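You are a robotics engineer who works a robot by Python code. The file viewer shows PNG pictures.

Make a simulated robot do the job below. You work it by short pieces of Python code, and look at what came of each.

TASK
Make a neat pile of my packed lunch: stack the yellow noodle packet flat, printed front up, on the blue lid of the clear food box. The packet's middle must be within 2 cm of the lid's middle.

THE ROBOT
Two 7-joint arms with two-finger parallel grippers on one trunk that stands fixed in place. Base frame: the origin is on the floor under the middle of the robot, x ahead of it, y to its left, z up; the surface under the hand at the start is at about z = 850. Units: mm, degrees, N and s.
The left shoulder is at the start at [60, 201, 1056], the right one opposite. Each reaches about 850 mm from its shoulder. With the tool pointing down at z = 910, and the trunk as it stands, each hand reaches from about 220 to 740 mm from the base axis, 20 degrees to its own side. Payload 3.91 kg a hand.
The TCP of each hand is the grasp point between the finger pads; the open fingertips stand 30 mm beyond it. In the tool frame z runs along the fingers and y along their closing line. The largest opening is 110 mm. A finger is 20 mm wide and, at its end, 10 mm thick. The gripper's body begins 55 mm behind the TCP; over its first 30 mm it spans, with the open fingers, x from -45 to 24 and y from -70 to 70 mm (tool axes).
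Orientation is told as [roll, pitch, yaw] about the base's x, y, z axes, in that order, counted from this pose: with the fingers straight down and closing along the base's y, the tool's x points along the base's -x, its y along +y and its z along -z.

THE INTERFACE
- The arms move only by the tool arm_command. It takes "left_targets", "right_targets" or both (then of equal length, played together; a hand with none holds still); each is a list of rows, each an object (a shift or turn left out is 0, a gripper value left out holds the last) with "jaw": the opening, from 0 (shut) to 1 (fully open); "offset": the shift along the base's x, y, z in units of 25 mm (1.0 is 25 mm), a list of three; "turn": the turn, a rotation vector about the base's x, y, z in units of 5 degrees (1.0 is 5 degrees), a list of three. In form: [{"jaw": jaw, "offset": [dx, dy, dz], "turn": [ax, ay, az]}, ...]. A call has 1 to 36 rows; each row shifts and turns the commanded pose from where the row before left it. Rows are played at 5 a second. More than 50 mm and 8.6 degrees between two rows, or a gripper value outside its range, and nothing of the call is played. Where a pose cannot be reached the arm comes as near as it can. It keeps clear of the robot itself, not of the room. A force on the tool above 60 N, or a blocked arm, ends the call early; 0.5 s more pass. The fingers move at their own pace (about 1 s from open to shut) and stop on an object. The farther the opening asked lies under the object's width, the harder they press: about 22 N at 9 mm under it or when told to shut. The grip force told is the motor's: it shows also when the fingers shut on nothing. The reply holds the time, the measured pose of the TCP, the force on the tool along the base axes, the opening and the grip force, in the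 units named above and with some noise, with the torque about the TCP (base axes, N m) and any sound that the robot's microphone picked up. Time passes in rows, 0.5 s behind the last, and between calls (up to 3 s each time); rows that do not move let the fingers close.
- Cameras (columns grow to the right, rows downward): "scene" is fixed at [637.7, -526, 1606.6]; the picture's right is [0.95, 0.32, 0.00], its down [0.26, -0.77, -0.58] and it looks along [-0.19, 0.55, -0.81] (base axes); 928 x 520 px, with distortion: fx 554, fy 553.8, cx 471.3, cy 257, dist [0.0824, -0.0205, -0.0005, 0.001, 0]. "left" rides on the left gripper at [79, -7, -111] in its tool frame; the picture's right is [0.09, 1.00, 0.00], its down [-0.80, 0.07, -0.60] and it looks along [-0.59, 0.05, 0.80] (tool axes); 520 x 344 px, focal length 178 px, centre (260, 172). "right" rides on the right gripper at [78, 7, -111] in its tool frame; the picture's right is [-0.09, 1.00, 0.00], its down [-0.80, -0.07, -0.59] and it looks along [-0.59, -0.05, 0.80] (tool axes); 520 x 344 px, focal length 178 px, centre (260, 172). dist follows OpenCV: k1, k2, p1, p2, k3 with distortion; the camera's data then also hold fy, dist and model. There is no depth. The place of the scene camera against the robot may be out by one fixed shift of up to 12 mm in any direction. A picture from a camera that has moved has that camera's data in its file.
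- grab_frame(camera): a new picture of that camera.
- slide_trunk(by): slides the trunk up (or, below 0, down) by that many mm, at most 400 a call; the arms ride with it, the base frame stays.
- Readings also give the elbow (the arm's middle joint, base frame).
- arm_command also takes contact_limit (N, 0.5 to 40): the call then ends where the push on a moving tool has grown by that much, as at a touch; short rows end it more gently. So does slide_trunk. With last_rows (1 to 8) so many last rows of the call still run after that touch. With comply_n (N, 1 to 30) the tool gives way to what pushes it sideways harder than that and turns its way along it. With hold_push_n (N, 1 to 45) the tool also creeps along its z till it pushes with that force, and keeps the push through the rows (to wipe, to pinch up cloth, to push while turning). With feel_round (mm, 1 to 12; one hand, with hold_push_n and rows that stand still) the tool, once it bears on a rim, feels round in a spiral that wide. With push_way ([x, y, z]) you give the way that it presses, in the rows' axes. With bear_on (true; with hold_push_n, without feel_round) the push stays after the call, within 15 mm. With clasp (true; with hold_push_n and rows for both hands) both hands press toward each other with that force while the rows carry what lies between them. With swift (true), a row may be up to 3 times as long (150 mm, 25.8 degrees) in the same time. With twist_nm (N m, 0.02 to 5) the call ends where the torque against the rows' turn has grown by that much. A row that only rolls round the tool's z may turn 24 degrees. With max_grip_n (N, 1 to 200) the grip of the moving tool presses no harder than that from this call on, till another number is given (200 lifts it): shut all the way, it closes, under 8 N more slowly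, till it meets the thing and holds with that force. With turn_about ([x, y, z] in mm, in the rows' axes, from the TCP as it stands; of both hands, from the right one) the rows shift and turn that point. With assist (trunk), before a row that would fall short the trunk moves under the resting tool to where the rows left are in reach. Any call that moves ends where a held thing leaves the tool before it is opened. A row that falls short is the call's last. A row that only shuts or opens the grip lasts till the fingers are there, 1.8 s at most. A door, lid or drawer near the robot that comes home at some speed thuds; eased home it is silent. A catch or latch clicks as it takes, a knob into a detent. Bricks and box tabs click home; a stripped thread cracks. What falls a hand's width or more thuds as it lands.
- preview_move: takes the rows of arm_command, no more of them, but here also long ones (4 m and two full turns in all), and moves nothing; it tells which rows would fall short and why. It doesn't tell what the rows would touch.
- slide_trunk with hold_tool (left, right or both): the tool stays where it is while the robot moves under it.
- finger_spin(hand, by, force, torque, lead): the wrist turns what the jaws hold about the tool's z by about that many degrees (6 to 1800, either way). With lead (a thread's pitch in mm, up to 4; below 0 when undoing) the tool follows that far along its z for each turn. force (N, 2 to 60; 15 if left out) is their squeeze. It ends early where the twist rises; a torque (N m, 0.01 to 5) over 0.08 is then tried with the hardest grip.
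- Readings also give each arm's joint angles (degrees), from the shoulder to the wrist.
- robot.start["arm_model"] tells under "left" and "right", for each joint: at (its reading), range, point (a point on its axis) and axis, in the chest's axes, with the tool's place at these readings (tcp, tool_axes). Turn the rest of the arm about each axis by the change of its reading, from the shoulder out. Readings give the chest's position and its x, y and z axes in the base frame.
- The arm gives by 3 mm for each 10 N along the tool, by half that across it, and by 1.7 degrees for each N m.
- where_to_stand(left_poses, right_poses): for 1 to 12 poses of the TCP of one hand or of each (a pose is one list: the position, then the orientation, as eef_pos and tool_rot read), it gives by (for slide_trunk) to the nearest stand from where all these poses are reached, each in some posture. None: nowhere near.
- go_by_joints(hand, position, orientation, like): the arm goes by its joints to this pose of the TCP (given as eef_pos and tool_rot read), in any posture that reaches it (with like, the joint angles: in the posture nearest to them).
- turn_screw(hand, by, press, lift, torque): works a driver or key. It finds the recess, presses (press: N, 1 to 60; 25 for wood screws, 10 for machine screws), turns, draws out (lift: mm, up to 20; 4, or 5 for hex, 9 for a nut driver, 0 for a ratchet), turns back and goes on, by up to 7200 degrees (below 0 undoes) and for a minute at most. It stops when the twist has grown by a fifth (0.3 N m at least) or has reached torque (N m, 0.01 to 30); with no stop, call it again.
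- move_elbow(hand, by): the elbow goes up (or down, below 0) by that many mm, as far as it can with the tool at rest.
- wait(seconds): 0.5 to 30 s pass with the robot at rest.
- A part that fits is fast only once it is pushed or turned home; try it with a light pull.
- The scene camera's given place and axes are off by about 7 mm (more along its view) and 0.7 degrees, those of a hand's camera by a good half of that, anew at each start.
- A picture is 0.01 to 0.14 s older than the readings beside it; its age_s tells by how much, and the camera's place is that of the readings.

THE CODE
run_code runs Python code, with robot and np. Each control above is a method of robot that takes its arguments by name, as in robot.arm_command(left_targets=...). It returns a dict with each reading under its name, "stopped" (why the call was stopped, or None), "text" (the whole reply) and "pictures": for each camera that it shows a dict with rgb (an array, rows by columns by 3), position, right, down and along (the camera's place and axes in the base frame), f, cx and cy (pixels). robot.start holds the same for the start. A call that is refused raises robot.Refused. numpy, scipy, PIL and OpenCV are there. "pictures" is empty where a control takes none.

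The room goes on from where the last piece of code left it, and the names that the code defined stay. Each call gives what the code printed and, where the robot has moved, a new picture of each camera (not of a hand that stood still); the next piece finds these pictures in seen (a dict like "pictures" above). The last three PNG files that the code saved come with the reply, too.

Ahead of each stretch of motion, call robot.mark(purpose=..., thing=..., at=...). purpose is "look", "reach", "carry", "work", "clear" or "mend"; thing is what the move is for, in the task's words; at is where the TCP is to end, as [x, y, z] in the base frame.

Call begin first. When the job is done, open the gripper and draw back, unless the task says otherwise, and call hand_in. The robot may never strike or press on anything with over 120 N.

Request:
begin()

```text
The code runs in /workdir/runs/start0.
time_s: 0.0
left_eef_pos: [433.0, 106.3, 1129.6]
left_tool_rot: [0.0, 0.0, 0.1]
left_ft_force: [-0.1, 0.5, 0.6]
left_torque: [0.01, -0.02, 0.0]
left_opening: 110.2
left_finger_force: 0.1
left_joint angles: [-27.1, 19.9, -0.9, 86.5, -17.7, 83.0, 29.9]
left_elbow: [161.9, 258.6, 1369.7]
right_eef_pos: [383.6, -227.6, 1128.4]
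right_tool_rot: [0.0, 0.1, 0.0]
right_ft_force: [0.6, -0.4, 0.3]
right_torque: [0.03, 0.0, 0.02]
right_opening: 110.0
right_finger_force: 0.1
right_joint angles: [3.2, 4.5, 17.0, 98.1, -20.9, 83.1, 17.4]
right_elbow: [87.3, -319.8, 1372.1]
trunk travel left (down, up): [-500.0, 90.0]
chest position: [1.6, 0.2, 1056.4]
chest axes: [[1.0, -0.0002, -0.0014], [0.0002, 1.0, 0.0003], [0.0014, -0.0003, 1.0]]
at 0 s; pictures: scene, right, left
```

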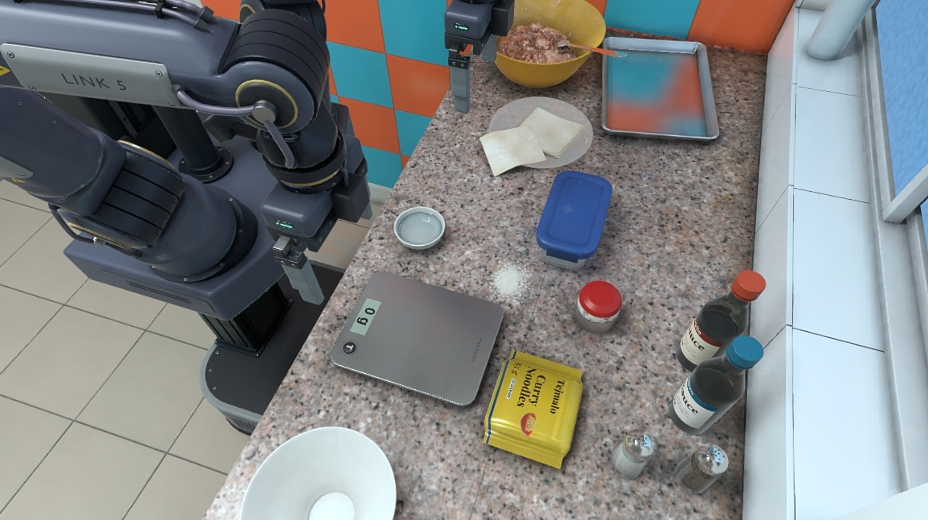

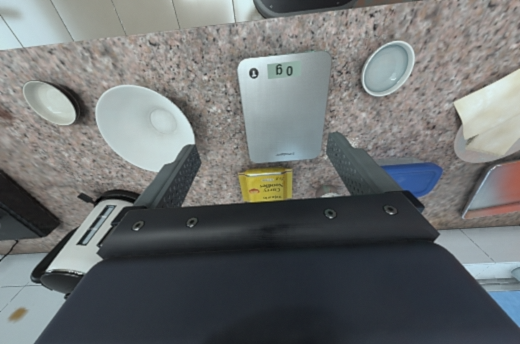

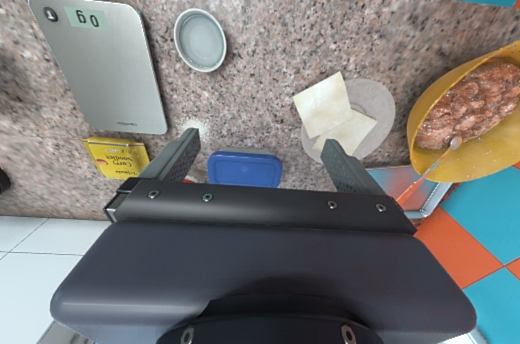

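```python
from PIL import Image
import cv2
P=robot.start['pictures']
for k,v in P.items():
    print(k,{a:(b if a!='rgb' else b.shape) for a,b in v.items()})
print(robot.start.keys())
print(robot.start['arm_model'])
s=P['scene']['rgb']
Image.fromarray(s[330:490,460:620]).resize((960,960),Image.BICUBIC).save('a.png')
Image.fromarray(s[150:310,500:660]).resize((960,960),Image.BICUBIC).save('b.png')
```

```text
scene {'position': array([ 637.7, -526. , 1606.6]), 'right': array([0.9481, 0.3179, 0.    ]), 'down': array([ 0.2584, -0.7706, -0.5826]), 'along': array([-0.1852,  0.5524, -0.8128]), 'f': 554.0, 'cx': 471.3, 'cy': 257.0, 'fy': 553.8, 'dist': array([ 0.0824, -0.0205, -0.0005,  0.001 ,  0.    ]), 'model': 'radial', 'age_s': 0.02, 'rgb': (520, 928, 3)}
right {'position': array([ 305. , -219.6, 1240.6]), 'right': array([ 8.90e-02,  9.96e-01, -2.00e-04]), 'down': array([ 0.8015, -0.0715,  0.5937]), 'along': array([ 0.5913, -0.053 , -0.8047]), 'f': 178.1, 'cx': 260.0, 'cy': 172.0, 'age_s': 0.034, 'rgb': (344, 520, 3)}
left {'position': array([ 353.3,   99.2, 1241.5]), 'right': array([-0.0862,  0.9963, -0.0015]), 'down': array([0.8021, 0.0703, 0.5931]), 'along': array([ 0.591 ,  0.0499, -0.8051]), 'f': 178.1, 'cx': 260.0, 'cy': 172.0, 'age_s': 0.023, 'rgb': (344, 520, 3)}
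dict_keys(['stopped', 'text', 'time_s', 'left_eef_pos', 'left_tool_rot', 'left_ft_force', 'left_torque', 'left_opening', 'left_finger_force', 'left_joint angles', 'left_elbow', 'right_eef_pos', 'right_tool_rot', 'right_ft_force', 'right_torque', 'right_opening', 'right_finger_force', 'right_joint angles', 'right_elbow', 'trunk travel left (down, up)', 'chest position', 'chest axes', 'pictures', 'arm_model'])
{'left': {'at': [-27.15, 19.91, -0.95, 86.55, -17.74, 83.02, 29.86], 'range': [[-129.0, 129.0], [-84.0, 118.0], [-147.0, 147.0], [2.0, 152.0], [-164.0, 164.0], [-115.0, 115.0], [-172.0, 172.0]], 'point': [[58.7, 146.5, -150.9], [58.5, 201.7, 0.2], [89.1, 219.7, 95.2], [160.5, 261.5, 316.9], [246.4, 212.1, 305.0], [429.1, 107.2, 279.6], [429.2, 107.2, 209.6]], 'axis': [[-0.0014, 0.3432, 0.9393], [0.4567, 0.8358, -0.3047], [-0.3017, -0.1767, -0.9369], [0.4428, 0.8443, -0.3018], [-0.861, 0.4944, 0.1197], [0.498, 0.8672, 0.0007], [-0.002, 0.0003, 1.0]], 'slides': [False, False, False, False, False, False, False], 'tcp': [429.5, 107.2, 74.6], 'tool_axes': [[-1.0, 0.0002, -0.002], [0.0002, 1.0, -0.0003], [0.002, -0.0003, -1.0]]}, 'right': {'at': [3.21, 4.53, 17.04, 98.09, -20.92, 83.05, 17.39], 'range': [[-129.0, 129.0], [-84.0, 118.0], [-147.0, 147.0], [2.0, 152.0], [-164.0, 164.0], [-115.0, 115.0], [-172.0, 172.0]], 'point': [[58.7, -145.9, -150.8], [58.5, -201.1, 0.4], [66.3, -236.1, 95.2], [84.6, -317.9, 316.5], [179.2, -288.3, 304.5], [380.3, -225.4, 279.2], [380.4, -225.4, 209.2]], 'axis': [[0.0014, 0.3426, -0.9395], [0.0556, 0.938, 0.3422], [0.0774, -0.3457, 0.9352], [-0.2385, 0.9043, 0.3541], [0.9475, 0.2966, -0.1193], [-0.2988, 0.9543, -0.0005], [0.0018, 0.0, -1.0]], 'slides': [False, False, False, False, False, False, False], 'tcp': [380.6, -225.4, 74.2], 'tool_axes':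 [[-1.0, 0.0001, -0.0018], [0.0001, 1.0, 0.0], [0.0018, 0.0, -1.0]]}}
at 0 s; pictures: a.png, b.png
```

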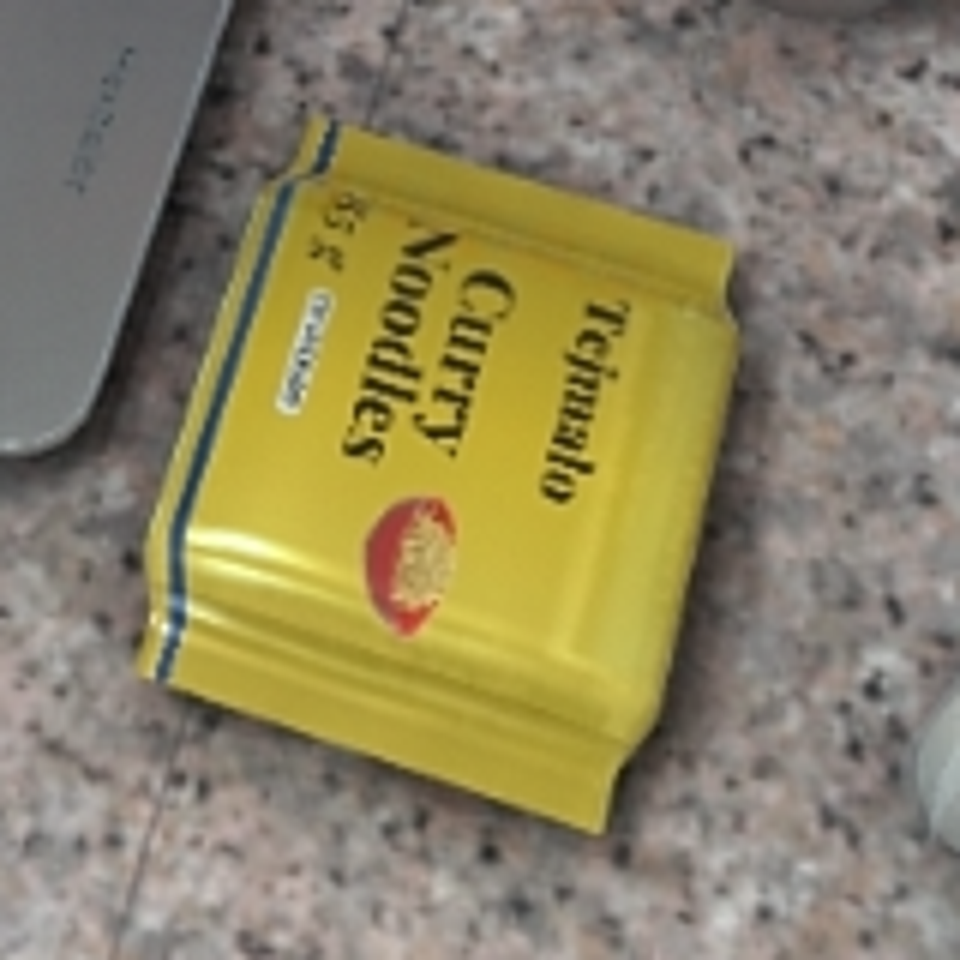

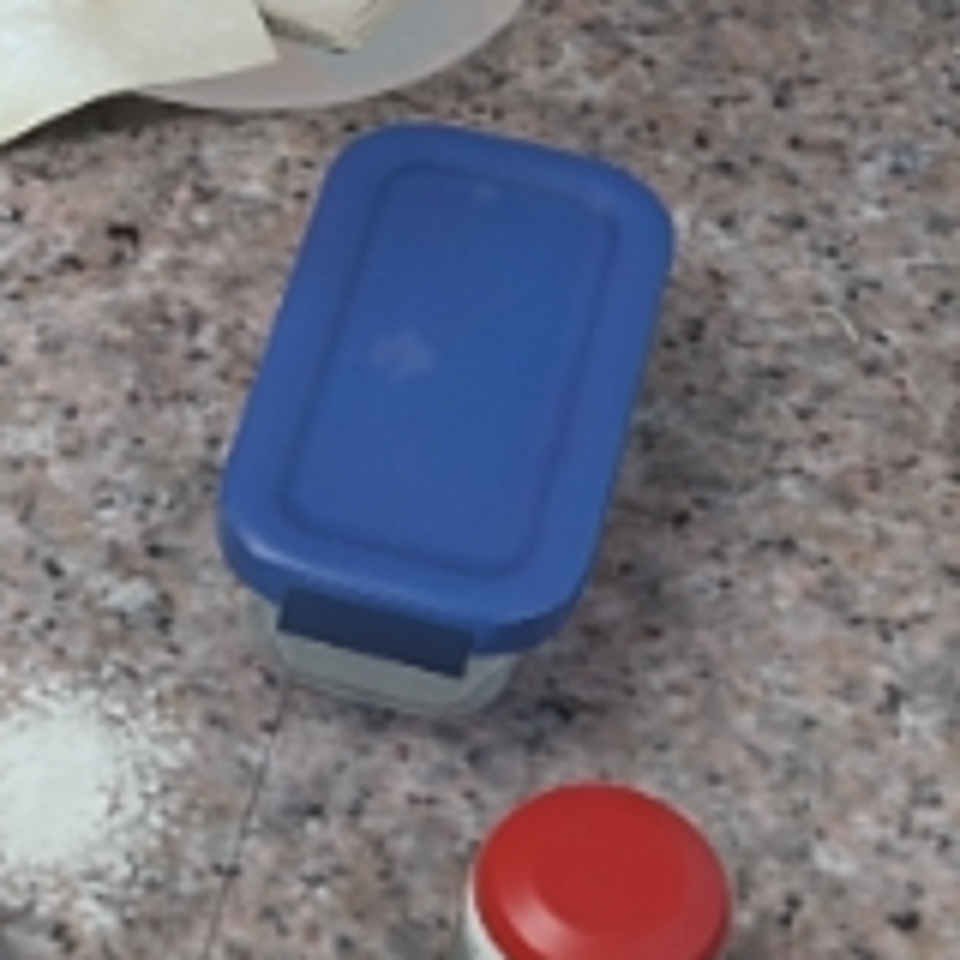

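```python
def ray(c,u,v):
    if 'dist' in c:
        K=np.array([[c['f'],0,c['cx']],[0,c.get('fy',c['f']),c['cy']],[0,0,1]])
        x,y=cv2.undistortPoints(np.array([[[u,v]]],float),K,np.array(c['dist']))[0,0]
    else:
        x,y=(u-c['cx'])/c['f'],(v-c['cy'])/c['f']
    d=np.array(c['right'])*x+np.array(c['down'])*y+np.array(c['along'])
    return np.array(c['position'],float),d/np.linalg.norm(d)
def onz(c,u,v,z):
    o,d=ray(c,u,v); return o+d*(z-o[2])/d[2]
def proj(c,p):
    q=np.array(p,float)-c['position']
    x,y=q@c['right']/(q@c['along']),q@c['down']/(q@c['along'])
    if 'dist' in c:
        k1,k2,p1,p2,k3=c['dist'];r=x*x+y*y
        s=1+k1*r+k2*r*r+k3*r**3
        x,y=x*s+2*p1*x*y+p2*(r+2*x*x),y*s+p1*(r+2*y*y)+2*p2*x*y
    return np.array([c['cx']+c['f']*x,c['cy']+c.get('fy',c['f'])*y])
def tri(*rs):
    A=np.zeros((3,3));b=np.zeros(3)
    for o,d in rs:
        M=np.eye(3)-np.outer(d,d);A+=M;b+=M@o
    p=np.linalg.solve(A,b)
    return p,[float(np.linalg.norm(np.cross(p-o,d))) for o,d in rs]
np.set_printoptions(precision=1,suppress=True)
S=P['scene']
def za(x,y): return (460+(x+.5)/6-.5,330+(y+.5)/6-.5)
def zb(x,y): return (500+(x+.5)/6-.5,150+(y+.5)/6-.5)
for z in (850,865,880):
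    print(z,[onz(S,*za(*p),z) for p in [(312,117),(735,242),(604,835),(137,675),(262,190),(740,325),(660,715),(147,555)]])
for z in (890,900,910,920):
    print(z,[onz(S,*zb(*p),z) for p in [(450,365),(395,165),(615,215),(530,580),(275,525)]])
Image.fromarray(P['left']['rgb'][110:210,70:310]).resize((1440,600),Image.BICUBIC).save('a.png')
Image.fromarray(P['right']['rgb'][130:230,220:460]).resize((1440,600),Image.BICUBIC).save('b.png')
```

```text
850 [array([ 576.5, -153.6,  850. ]), array([ 682.7, -152.6,  850. ]), array([ 683.4, -297.5,  850. ]), array([ 576.9, -297.9,  850. ]), array([ 570.2, -176.4,  850. ]), array([ 688.1, -173.1,  850. ]), array([ 689.5, -268.6,  850. ]), array([ 570.9, -271.5,  850. ])]
865 [array([ 577.7, -161. ,  865. ]), array([ 681.8, -160. ,  865. ]), array([ 682.5, -302.1,  865. ]), array([ 578.1, -302.4,  865. ]), array([ 571.6, -183.4,  865. ]), array([ 687.1, -180.1,  865. ]), array([ 688.5, -273.7,  865. ]), array([ 572.2, -276.5,  865. ])]
880 [array([ 578.9, -168.4,  880. ]), array([ 680.9, -167.4,  880. ]), array([ 681.6, -306.6,  880. ]), array([ 579.3, -306.9,  880. ]), array([ 572.9, -190.3,  880. ]), array([ 686.1, -187.1,  880. ]), array([ 687.5, -278.8,  880. ]), array([ 573.5, -281.6,  880. ])]
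890 [array([608.8, 108. , 890. ]), array([576.8, 178.5, 890. ]), array([641.5, 178.9, 890. ]), array([645.3,  40.7, 890. ]), array([576.3,  37.3, 890. ])]
900 [array([609.2,  99.2, 900. ]), array([577.6, 168.7, 900. ]), array([641.5, 169. , 900. ]), array([645.2,  32.8, 900. ]), array([577.1,  29.5, 900. ])]
910 [array([609.6,  90.4, 910. ]), array([578.5, 158.9, 910. ]), array([641.4, 159.2, 910. ]), array([645.1,  24.9, 910. ]), array([578. ,  21.6, 910. ])]
920 [array([610. ,  81.5, 920. ]), array([579.3, 149. , 920. ]), array([641.4, 149.3, 920. ]), array([645.,  17., 920.]), array([578.8,  13.7, 920. ])]
at 0 s; pictures: a.png, b.png
```

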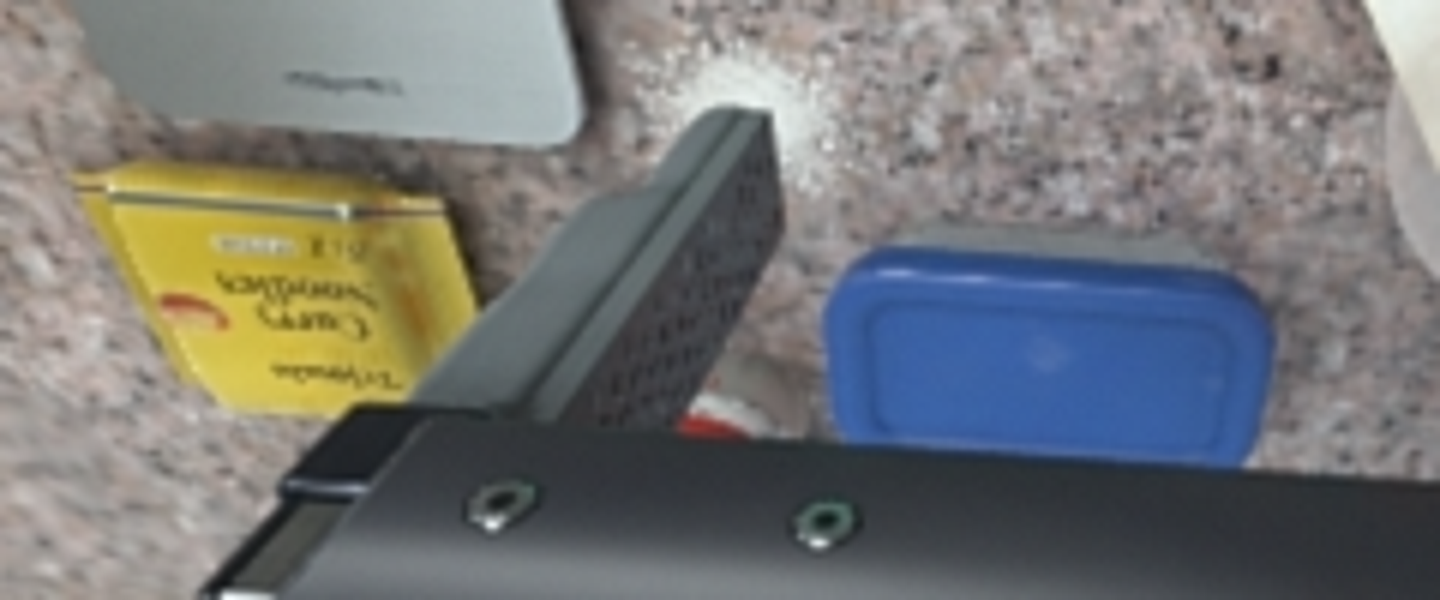

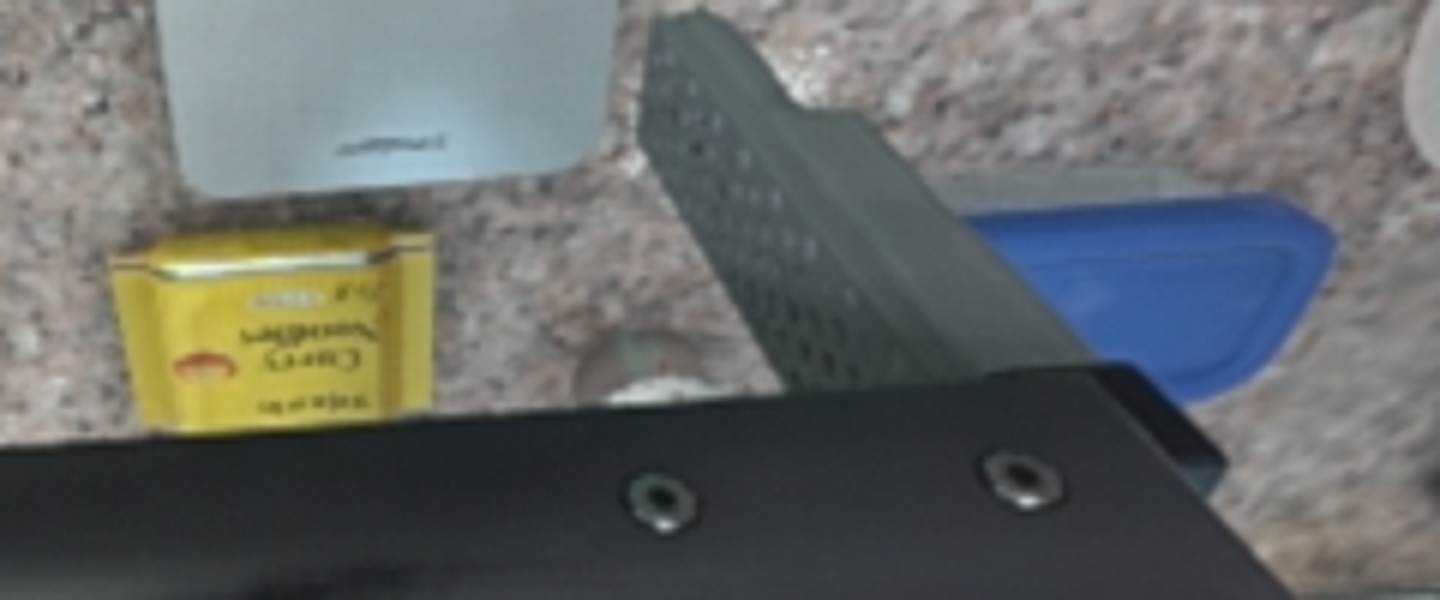

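```python
L=P['left'];R=P['right']
def zl(x,y): return (70+(x+.5)/6-.5,110+(y+.5)/6-.5)
def zr(x,y): return (220+(x+.5)/6-.5,130+(y+.5)/6-.5)
pts={'bowl':((412,565),(195,311),(205,367)),
'label':((305,352),(254,244),(287,299)),
'fin+y near':((312,117),(440,197),(436,233)),
'fin-y near':((137,675),(73,175),(109,259)),
'stripe+':((332,122),(443,210),(435,249)),
'stripe-':((160,680),(78,186),(112,268)),
}
for k,(a,b,c) in pts.items():
    rs=[ray(S,*za(*a)),ray(L,*zl(*b)),ray(R,*zr(*c))]
    print(k,tri(*rs),'LR',tri(*rs[1:]),'SL',tri(rs[0],rs[1])[0],'SR',tri(rs[0],rs[2])[0])
print('lid spot',tri(ray(S,*zb(402,355)),ray(L,*zl(1050,352))))
print('lid spot2',tri(ray(S,*zb(487,190)),ray(L,*zl(1212,383))))
# many frames for denoise
fr={k:[] for k in ('scene','left','right')}
for k in fr:
    for i in range(6):
        r=robot.grab_frame(camera=k); fr[k].append(r['pictures'][k]['rgb'].astype(float))
av={k:np.mean(v,0) for k,v in fr.items()}
Image.fromarray(av['scene'][340:480,470:610].astype(np.uint8)).resize((1120,1120),Image.LANCZOS).save('a.png')
Image.fromarray(av['left'][125:190,75:165].astype(np.uint8)).resize((1080,780),Image.LANCZOS).save('b.png')
Image.fromarray(av['right'][150:215,225:315].astype(np.uint8)).resize((1080,780),Image.LANCZOS).save('c.png')
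```

```text
bowl (array([ 627.7, -265.4,  878.8]), [1.7851041651035697, 5.242603448326644, 3.8365520493067384]) LR (array([ 625.5, -264.9,  880.4]), [4.4411525165401935, 4.441152516539981]) SL [ 626.6 -265.1  875.7] SR [ 629.4 -265.8  882.5]
label (array([ 591.7, -226.4,  880.1]), [2.0729265281490394, 4.723133450680967, 2.907149592211504]) LR (array([ 588.8, -225.7,  882.6]), [3.614638899417441, 3.614638899417331]) SL [ 590.7 -226.3  877.9] SR [ 593.8 -226.3  882.1]
fin+y near (array([ 575.3, -160.4,  862.2]), [2.3216117686675957, 5.126164863043287, 3.036170397525797]) LR (array([ 572.3, -160.1,  865. ]), [3.85117231828659, 3.85117231828664]) SL [ 574.2 -160.4  859.7] SR [ 577.6 -160.3  863.9]
fin-y near (array([ 577. , -302.2,  861.6]), [1.2078089848885512, 3.881240361603686, 3.184838441968222]) LR (array([ 576.5, -302.6,  861.5]), [3.4954774228797483, 3.495477422879826]) SL [ 575.8 -301.6  859.2] SR [ 578.1 -302.6  865.3]
stripe+ (array([ 580.9, -160.8,  863.9]), [1.7501114984089914, 5.791816604067996, 4.293903252801097]) LR (array([ 578.6, -160.5,  866.1]), [4.923786837025005, 4.923786837024905]) SL [ 579.5 -160.4  860.5] SR [ 583.  -161.6  867.8]
stripe- (array([ 581.7, -301.8,  862.1]), [1.5475719709487126, 4.119579451879119, 3.047820344679446]) LR (array([ 580.6, -301.8,  862.7]), [3.5244627220533262, 3.524462722053373]) SL [ 580.7 -301.3  859.7] SR [ 583.2 -302.1  865.3]
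lid spot (array([593.7,  86.1, 909.5]), [4.161017345130096, 4.1610173451303])
lid spot2 (array([602.4, 150.1, 911.7]), [5.1857553393928075, 5.185755339392678])
at 0 s; pictures: a.png, b.png, c.png
```

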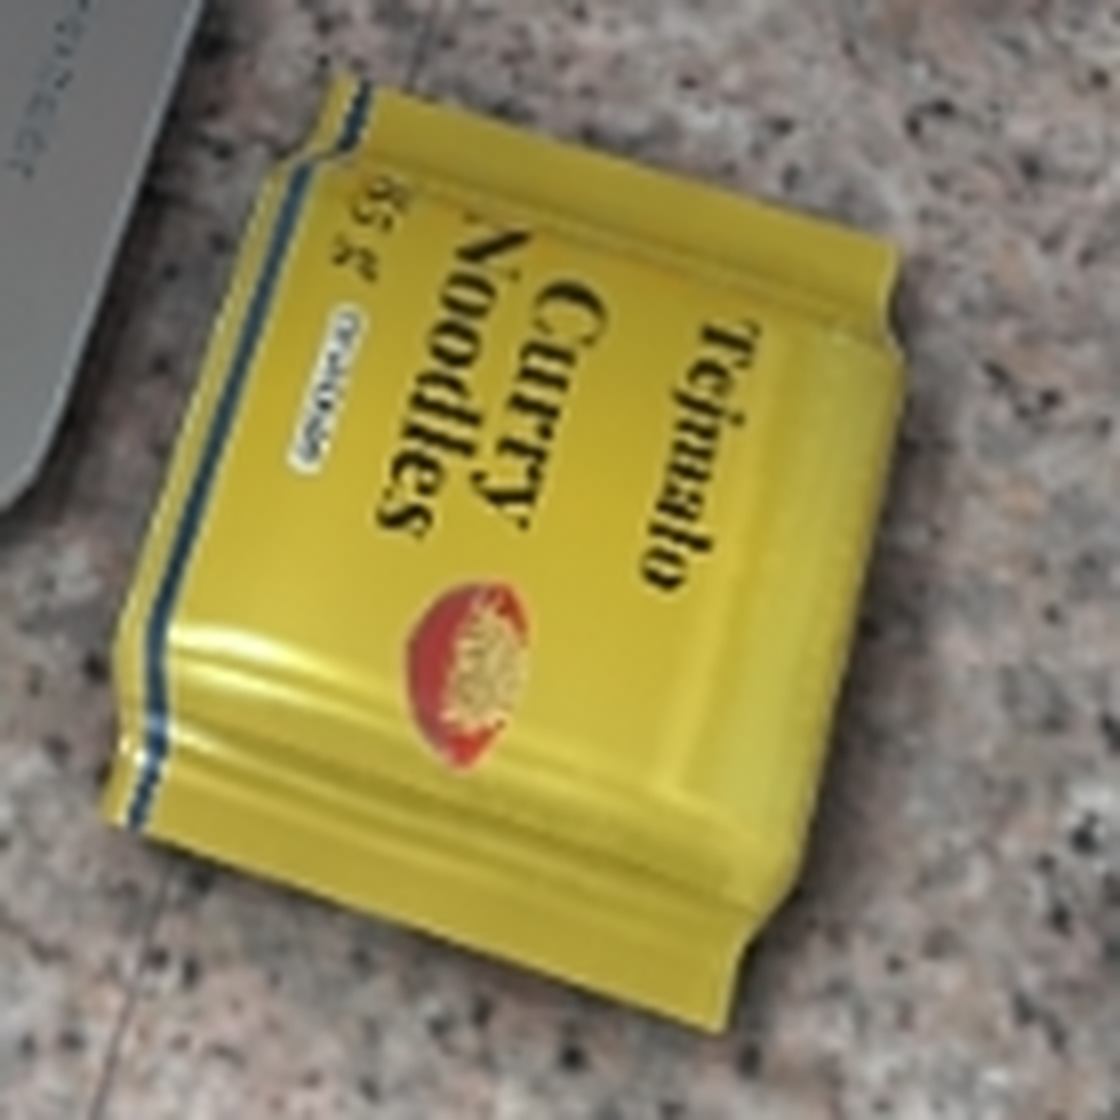

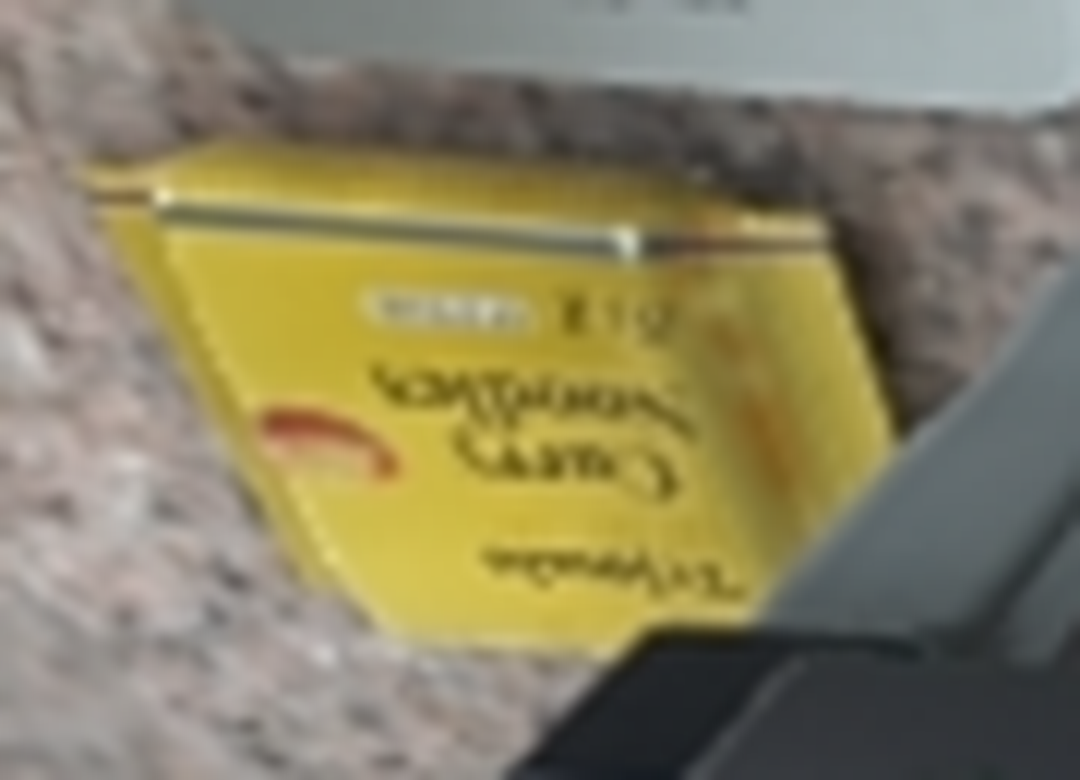

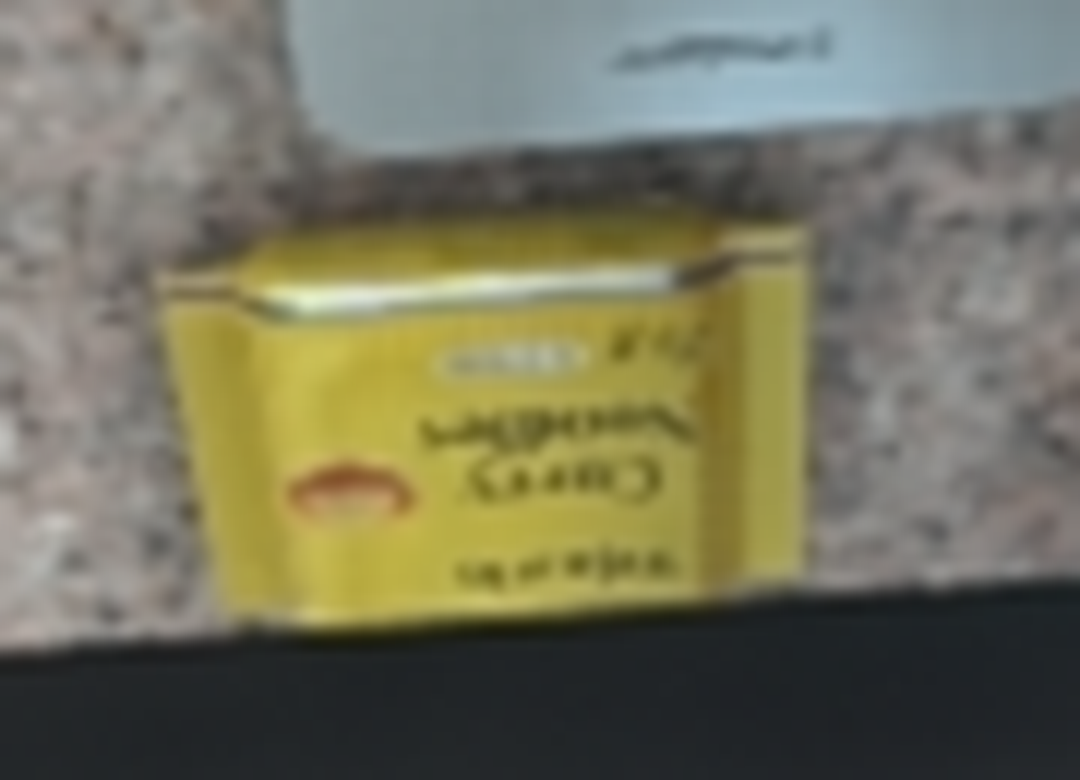

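```python
def z8(x,y): return (470+(x+.5)/8-.5,340+(y+.5)/8-.5)
for n,p in dict(c1=(340,72),n1=(318,140),b1=(270,180),b2=(113,650),n2=(122,730),c2=(103,818),c3=(722,1035),n3=(750,930),b3=(805,860),bm=(855,600),b4=(908,365),n4=(888,310),c4=(897,243)).items():
    print(n,onz(S,*z8(*p),864),onz(S,*z8(*p),872))
# orthophotos on the table plane
def ortho(c,img,z,x0=330,x1=900,y0=-480,y1=300,res=1.0):
    xs=np.arange(x1,x0,-res);ys=np.arange(y1,y0,-res)
    X,Y=np.meshgrid(xs,ys,indexing='ij')
    q=np.stack([X,Y,np.full_like(X,z)],-1)-c['position']
    w=q@c['along'];x=q@c['right']/w;y=q@c['down']/w
    if 'dist' in c:
        k1,k2,p1,p2,k3=c['dist'];r=x*x+y*y;s=1+k1*r+k2*r*r
        x,y=x*s+2*p1*x*y+p2*(r+2*x*x),y*s+p1*(r+2*y*y)+2*p2*x*y
    return cv2.remap(img.astype(np.float32),(c['cx']+c['f']*x).astype(np.float32),(c['cy']+c.get('fy',c['f'])*y).astype(np.float32),cv2.INTER_CUBIC).clip(0,255).astype(np.uint8)
o=ortho(S,av['scene'],850,res=0.6)
im=o.copy()
for x in range(350,900,50):
    r=int((900-x)/.6);cv2.line(im,(0,r),(15,r),(255,0,0),1);cv2.putText(im,str(x),(16,r+4),0,.45,(255,0,0),1)
for y in range(-450,300,50):
    c=int((300-y)/.6);cv2.line(im,(c,0),(c,15),(255,0,0),1);cv2.putText(im,str(y),(c-15,28),0,.45,(255,0,0),1)
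Image.fromarray(im).save('a.png')
Image.fromarray(av['scene'][260:510,555:785].astype(np.uint8)).resize((920,1000),Image.LANCZOS).save('b.png')
```

```text
c1 [ 578.  -159.4  864. ] [ 578.7 -163.4  872. ]
n1 [ 578.  -173.8  864. ] [ 578.6 -177.6  872. ]
b1 [ 571.9 -184.1  864. ] [ 572.6 -187.8  872. ]
b2 [ 571.1 -274.7  864. ] [ 571.8 -277.4  872. ]
n2 [ 576.6 -287.   864. ] [ 577.2 -289.6  872. ]
c2 [ 578.  -301.8  864. ] [ 578.6 -304.2  872. ]
c3 [ 682.1 -302.2  864. ] [ 681.6 -304.6  872. ]
n3 [ 682.8 -284.8  864. ] [ 682.3 -287.4  872. ]
b3 [ 688.9 -271.   864. ] [ 688.3 -273.8  872. ]
bm [ 687.7 -225.9  864. ] [ 687.2 -229.1  872. ]
b4 [ 687.8 -181.7  864. ] [ 687.3 -185.4  872. ]
n4 [ 682.4 -172.7  864. ] [ 682.  -176.5  872. ]
c4 [ 681.4 -159.7  864. ] [ 680.9 -163.6  872. ]
at 0 s; pictures: a.png, b.png
```

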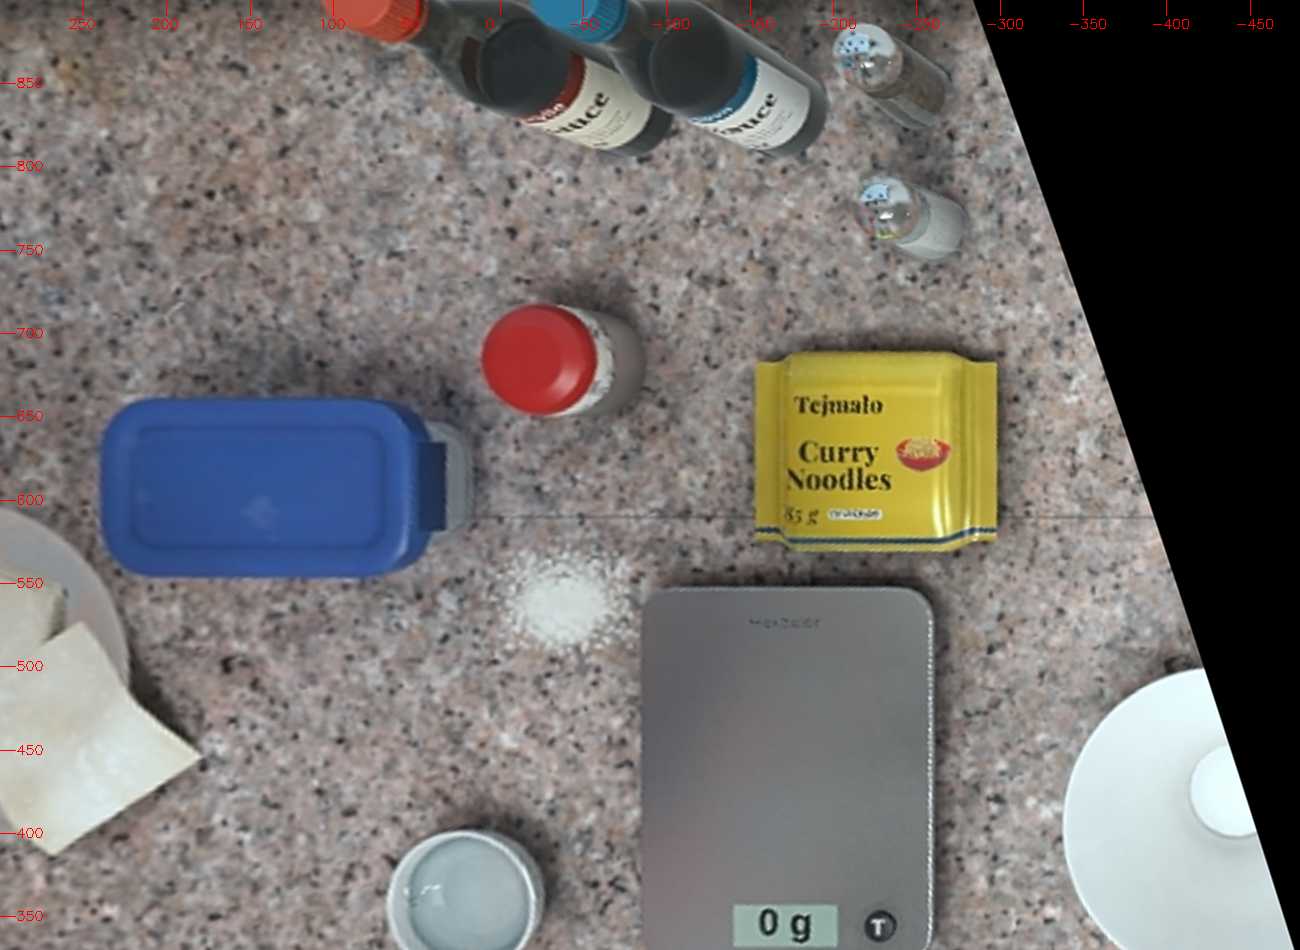

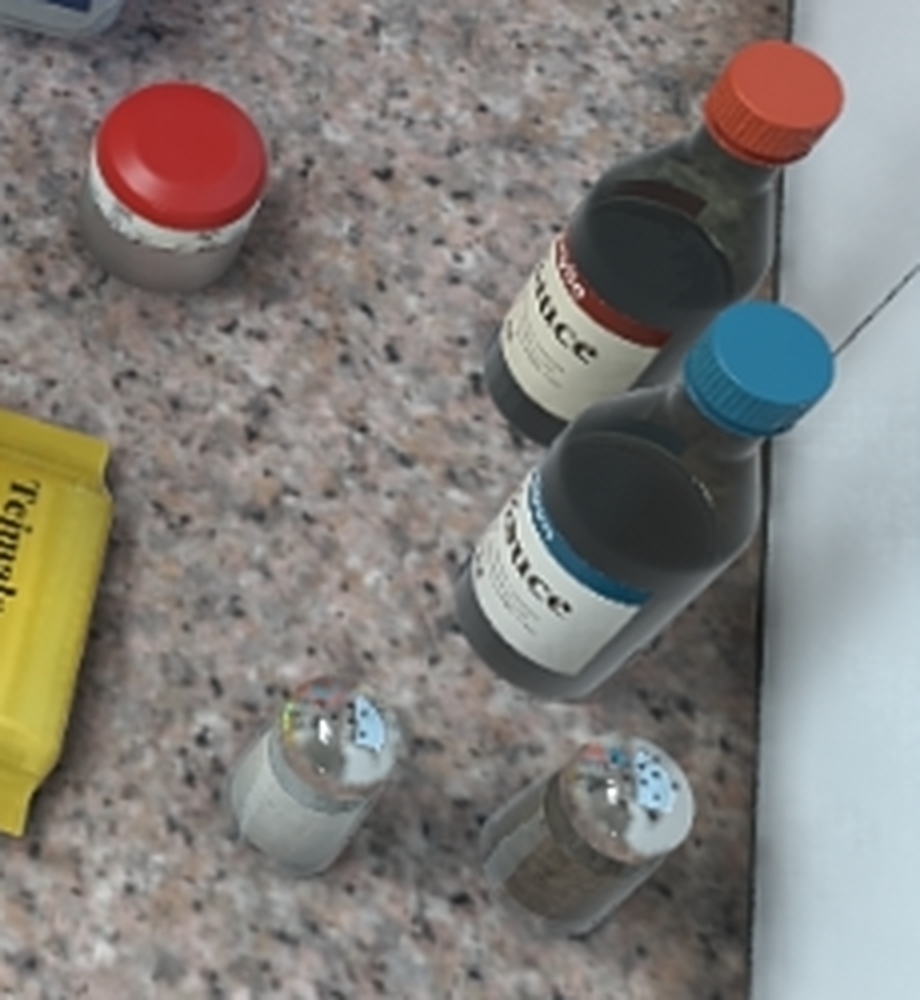

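```python
from scipy.spatial.transform import Rotation as Rot
def RR(e): return Rot.from_euler('xyz',e,degrees=True)
print('toaster',[onz(R,u,v,z) for u,v,z in [(100,192,850),(130,200,850),(125,207,1030),(105,200,1030),(80,245,1030)]])
for t in (15,20,25,30):
    r=robot.where_to_stand(left_poses=[[630,-148,882,0,-t,-90],[630,-140,990,0,-t,-90],[610,178,945,0,-t,-90]],
                           right_poses=[[630,-325,882,0,-t,90],[610,2,990,0,-t,90],[610,2,945,0,-t,90]])
    print(t,r['text'])
def rows_to(p0,e0,p1,e1,n,j0=None,j1=None,ease=True,zfun=None):
    p0,p1=np.array(p0,float),np.array(p1,float)
    rv=(RR(e1)*RR(e0).inv()).as_rotvec(degrees=True)
    u=np.linspace(0,1,n+1); s=(0.35*u+0.65*(3*u**2-2*u**3)) if ease else u
    pos=p0+np.outer(s,p1-p0)
    if zfun is not None: pos[:,2]=p0[2]+zfun(s)*(p1[2]-p0[2])
    out=[]
    for i in range(n):
        d={'offset':((pos[i+1]-pos[i])/25).tolist(),'turn':(rv*(s[i+1]-s[i])/5).tolist()}
        if j1 is not None: d['jaw']=float(j0+(j1-j0)*s[i+1])
        out.append(d)
    return out
st=robot.start
for t in (15,20,25):
    lr=rows_to(st['left_eef_pos'],st['left_tool_rot'],[630,-128,935],[0,-t,-90],16,1,.08,zfun=lambda s:s**1.6)
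    rr=rows_to(st['right_eef_pos'],st['right_tool_rot'],[630,-334,935],[0,-t,90],16,1,.55,zfun=lambda s:s**1.6)
    ex=lambda s:[{'offset':[0,0,-53/25]},{'offset':[0,-s*20/25,0]},{'offset':[0,0,4]},{'offset':[-.4,6.4,0]},{'offset':[-.4,6.4,0]},{'offset':[0,0,-1.6]}]
    print(t,robot.preview_move(left_targets=lr+ex(1),right_targets=rr+ex(-1))['text'])
```

```text
toaster [array([ 623.3, -725.6,  850. ]), array([ 663.3, -654.2,  850. ]), array([ 513.6, -471.3, 1030. ]), array([ 494.5, -495.3, 1030. ]), array([ 616.5, -628.3, 1030. ])]
15 by: None
20 by: None
25 by: None
30 by: None
15 every row is in reach
20 every row is in reach
25 every row is in reach
at 0 s; pictures: scene
```

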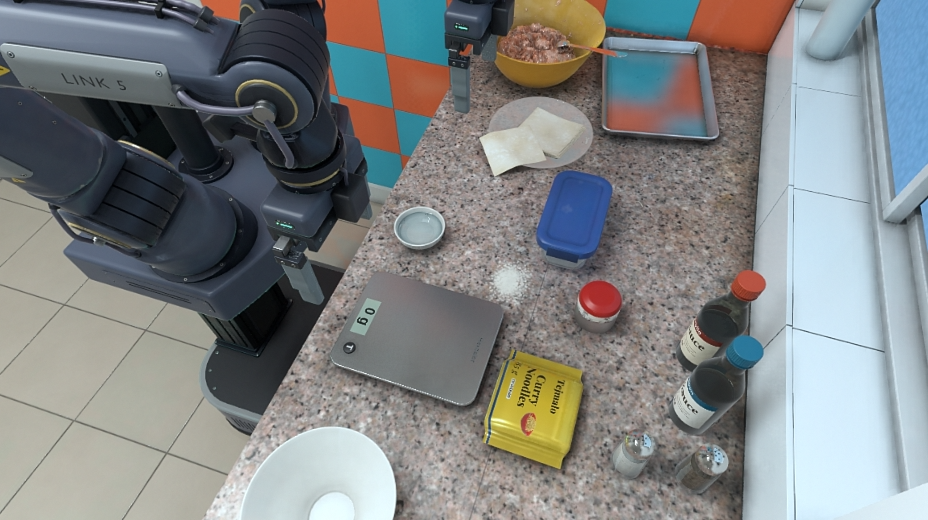

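```python
EL=[15,-18,-90];ER=[0,-18,90]
print(robot.where_to_stand(left_poses=[[622,-146,882]+EL,[622,-140,990]+EL,[602,178,945]+EL])['text'])
print(robot.where_to_stand(right_poses=[[630,-325,882]+ER,[610,2,990]+ER,[610,2,945]+ER])['text'])
R0=np.diag([-1.,1,-1])
def axes(e): return RR(e).as_matrix()@R0
for nm,e,w in (('L',EL,12),('R',ER,40)):
    A=axes(e);print(nm,A.T*100)
    for sx in(-10,10):
        for sy in(-w,w): print(sx,sy,A@np.array([sx,sy,30]))
# table height by texture match between cameras
def patch(c,img,z,x,y,h=40):
    g=cv2.cvtColor(ortho(c,img,z,x-h,x+h,y-h,y+h,1.0),cv2.COLOR_RGB2GRAY).astype(np.float32)
    return cv2.GaussianBlur(g,(0,0),1.5)-cv2.GaussianBlur(g,(0,0),8)
def match(c1,i1,c2,i2,x,y,z=850,h=30,m=20):
    a=patch(c1,i1,z,x,y,h);b=patch(c2,i2,z,x,y,h+m)
    r=cv2.matchTemplate(b,a,cv2.TM_CCOEFF_NORMED);_,s,_,(j,i)=cv2.minMaxLoc(r)
    def sub(a,b,c):return .5*(a-c)/(a-2*b+c)
    di=sub(*r[i-1:i+2,j]) if 0<i<2*m else 0;dj=sub(*r[i,j-1:j+2]) if 0<j<2*m else 0
    p1=np.array([x,y,z]);p2=np.array([x-(i+di-m),y-(j+dj-m),z])
    return s,p1,p2
for nm,c,i,ps in (('L',L,av['left'],[(450,60),(470,120),(380,120),(470,-40),(520,40)]),('R',R,av['right'],[(450,-310),(520,-320),(600,-350),(460,-50),(600,-110),(380,-300)])):
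    for x,y in ps:
        s,p1,p2=match(c,i,S,av['scene'],x,y)
        print(nm,(x,y),round(s,2),p2-p1,tri(ray(c,*proj(c,p1)),ray(S,*proj(S,p2))))
```

```text
by: 0.0
by: 0.0
L [[ -0.   95.1 -30.9]
 [ 96.6   8.   24.6]
 [ 25.9 -29.8 -91.9]]
-10 -12 [ -3.8 -19.4 -27.4]
-10 12 [ 19.4 -17.5 -21.5]
10 -12 [ -3.8  -0.4 -33.6]
10 12 [ 19.4   1.5 -27.7]
R [[  -0.   -95.1  -30.9]
 [-100.     0.     0. ]
 [   0.    30.9  -95.1]]
-10 -40 [ 40.   18.8 -25.4]
-10 40 [-40.   18.8 -25.4]
10 -40 [ 40.   -0.2 -31.6]
10 40 [-40.   -0.2 -31.6]
L (450, 60) 0.95 [6.2 2.7 0. ] (array([453.2,  61.4, 849.1]), [3.3240485150891725, 3.3240485150891557])
L (470, 120) 0.96 [6.6 4.  0. ] (array([473.6, 122. , 849.1]), [3.714244112175273, 3.7142441121752734])
L (380, 120) 0.97 [4.9 3.6 0. ] (array([382.6, 121.3, 850.9]), [3.01363952485801, 3.0136395248580192])
L (470, -40) 0.94 [6.2 1.1 0. ] (array([473.3, -39.4, 848.3]), [3.030395797505876, 3.0303957975057556])
L (520, 40) 0.93 [7.7 2.4 0. ] (array([524.5,  41.4, 847.7]), [3.76779950687472, 3.7677995068746375])
R (450, -310) 0.89 [-0.   1.5  0. ] (array([ 449.9, -309.3,  851.2]), [0.6099669927935911, 0.6099669927934238])
R (520, -320) 0.94 [-0.4  1.6  0. ] (array([ 519.5, -319.2,  851.5]), [0.5082410218749777, 0.5082410218749627])
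R (600, -350) 0.81 [-1.2  2.4  0. ] (array([ 598.6, -348.7,  852.4]), [0.634051480953278, 0.6340514809534487])
R (460, -50) 0.93 [1.  0.9 0. ] (array([460.7, -49. , 848.9]), [0.5427689734070412, 0.5427689734070528])
R (600, -110) 0.91 [0.4 1.  0. ] (array([ 600.2, -109.6,  850.1]), [0.4750289478554822, 0.47502894785557587])
R (380, -300) 0.94 [0.4 1.4 0. ] (array([ 380.3, -299.3,  850.9]), [0.657787481396776, 0.6577874813967867])
at 0 s; pictures: scene
```

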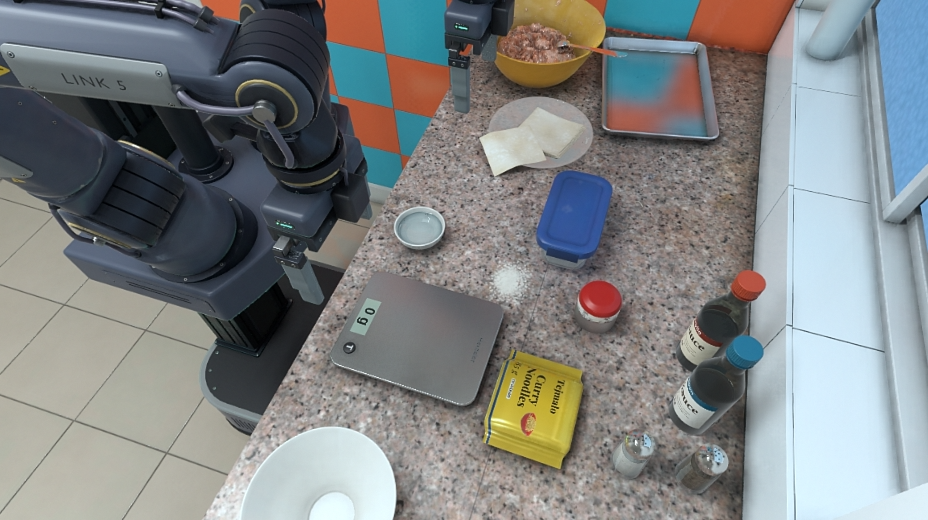

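```python
EL=[11,-16,-90];ER=[0,-16,90]
w=robot.where_to_stand(left_poses=[[626,-146,882]+EL,[626,-140,990]+EL,[606,178,945]+EL])['text'];print(w)
PL=[626,-132,925];PR=[630,-331,925]
lr=rows_to(st['left_eef_pos'],st['left_tool_rot'],PL,EL,17,1,.06,zfun=lambda s:s**1.6)
rr=rows_to(st['right_eef_pos'],st['right_tool_rot'],PR,ER,17,1,.56,zfun=lambda s:s**1.6)
pv=robot.preview_move(left_targets=lr,right_targets=rr)['text'];print(pv)
if 'every row' in pv and 'None' not in w:
    robot.mark(purpose='reach',thing='yellow noodle packet',at=[630,-331,925])
    r=robot.arm_command(left_targets=lr,right_targets=rr);print(r['text'])
```

```text
by: 0.0
every row is in reach
time_s: 5.3
left_eef_pos: [625.6, -131.5, 925.8]
left_tool_rot: [10.8, -15.9, -90.1]
left_ft_force: [-0.1, 0.2, 0.6]
left_torque: [0.0, -0.03, 0.05]
left_opening: 5.8
left_finger_force: 0.0
left_joint angles: [-21.4, 71.7, 18.0, 47.3, -30.7, 57.3, -48.6]
left_elbow: [358.9, 129.1, 1197.8]
right_eef_pos: [629.6, -329.7, 925.8]
right_tool_rot: [0.0, -16.2, 89.8]
right_ft_force: [0.2, -0.6, 0.1]
right_torque: [0.01, -0.02, 0.01]
right_opening: 61.0
right_finger_force: 0.0
right_joint angles: [23.5, 57.3, 23.3, 45.6, -23.5, 79.2, -96.0]
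right_elbow: [321.9, -369.8, 1188.9]
left joints allow a turn about the tool's z of: [130.0, -240.0]
right joints allow a turn about the tool's z of: [290.0, -80.0]
trunk travel left (down, up): [-500.0, 90.0]
chest position: [2.7, -0.8, 1056.3]
chest axes: [[1.0, 0.0, -0.0029], [0.0, 1.0, 0.0012], [0.0029, -0.0012, 1.0]]
at 5 s; pictures: scene, right, left
```

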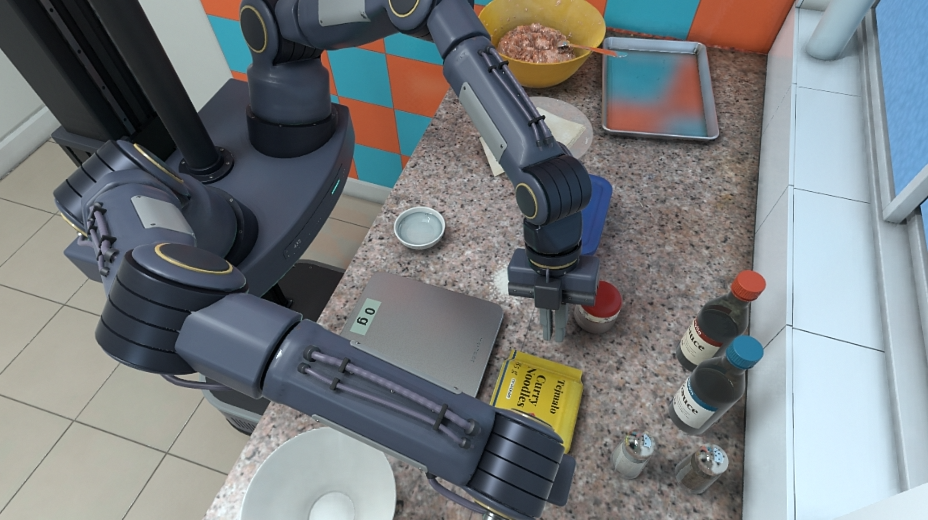

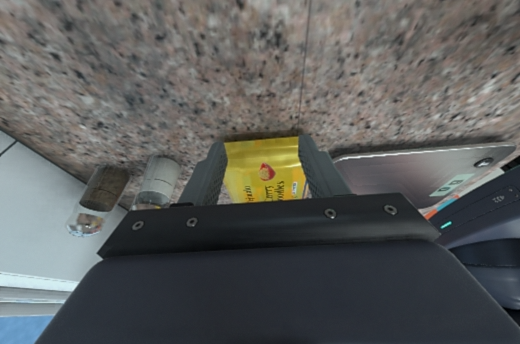

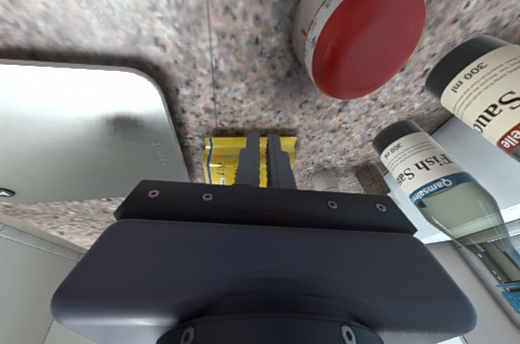

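```python
L1=seen['left'];R1=seen['right'];S1=seen['scene']
Image.fromarray(L1['rgb'][115:205,190:320]).resize((1170,810),Image.LANCZOS).save('a.png')
Image.fromarray(R1['rgb'][115:215,195:335]).resize((1260,900),Image.LANCZOS).save('b.png')
for u,v in [(204,137),(297,137)]: print('L',onz(L1,u,v,865))
for u,v in [(225,142.5),(299,136.5)]: print('R',onz(R1,u,v,865))
for nm,c,ps in (('L',L1,[(590,-90),(620,-110),(680,-130)]),('R',R1,[(600,-360),(660,-360),(630,-400),(560,-350)])):
    for x,y in ps:
        s,p1,p2=match(c,c['rgb'],S,av['scene'],x,y,h=20)
        print(nm,(x,y),round(s,2),p2-p1,tri(ray(c,*proj(c,p1)),ray(S,*proj(S,p2))))
```

```text
L [ 578.6 -155.   865. ]
L [ 679.7 -155.5  865. ]
R [ 669.1 -302.8  865. ]
R [ 588.6 -302.8  865. ]
L (590, -90) 0.95 [-0.8 -2.1  0. ] (array([589.5, -90.8, 847.9]), [0.40219286639484486, 0.40219286639480517])
L (620, -110) 0.94 [ 0.1 -2.8  0. ] (array([ 620.2, -111.3,  847.5]), [0.16155762243713845, 0.16155762243693964])
L (680, -130) 0.87 [ 2.2 -3.2  0. ] (array([ 682. , -131.8,  847. ]), [0.4158615677067226, 0.41586156770697996])
R (600, -360) 0.78 [1.5 1.4 0. ] (array([ 600.5, -358.3,  847.1]), [0.9291493211507209, 0.929149321150885])
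R (660, -360) 0.54 [ 2.1 -0.5  0. ] (array([ 661.4, -359.2,  846.9]), [0.9730436448102057, 0.9730436448101116])
R (630, -400) 0.28 [-20  20   0] (array([ 619.2, -420.1,  995.5]), [12.396629810339842, 12.396629810339718])
R (560, -350) 0.96 [1.6 1.1 0. ] (array([ 561.1, -349.8,  851. ]), [0.9685685637722959, 0.9685685637722975])
at 5 s; pictures: a.png, b.png
```

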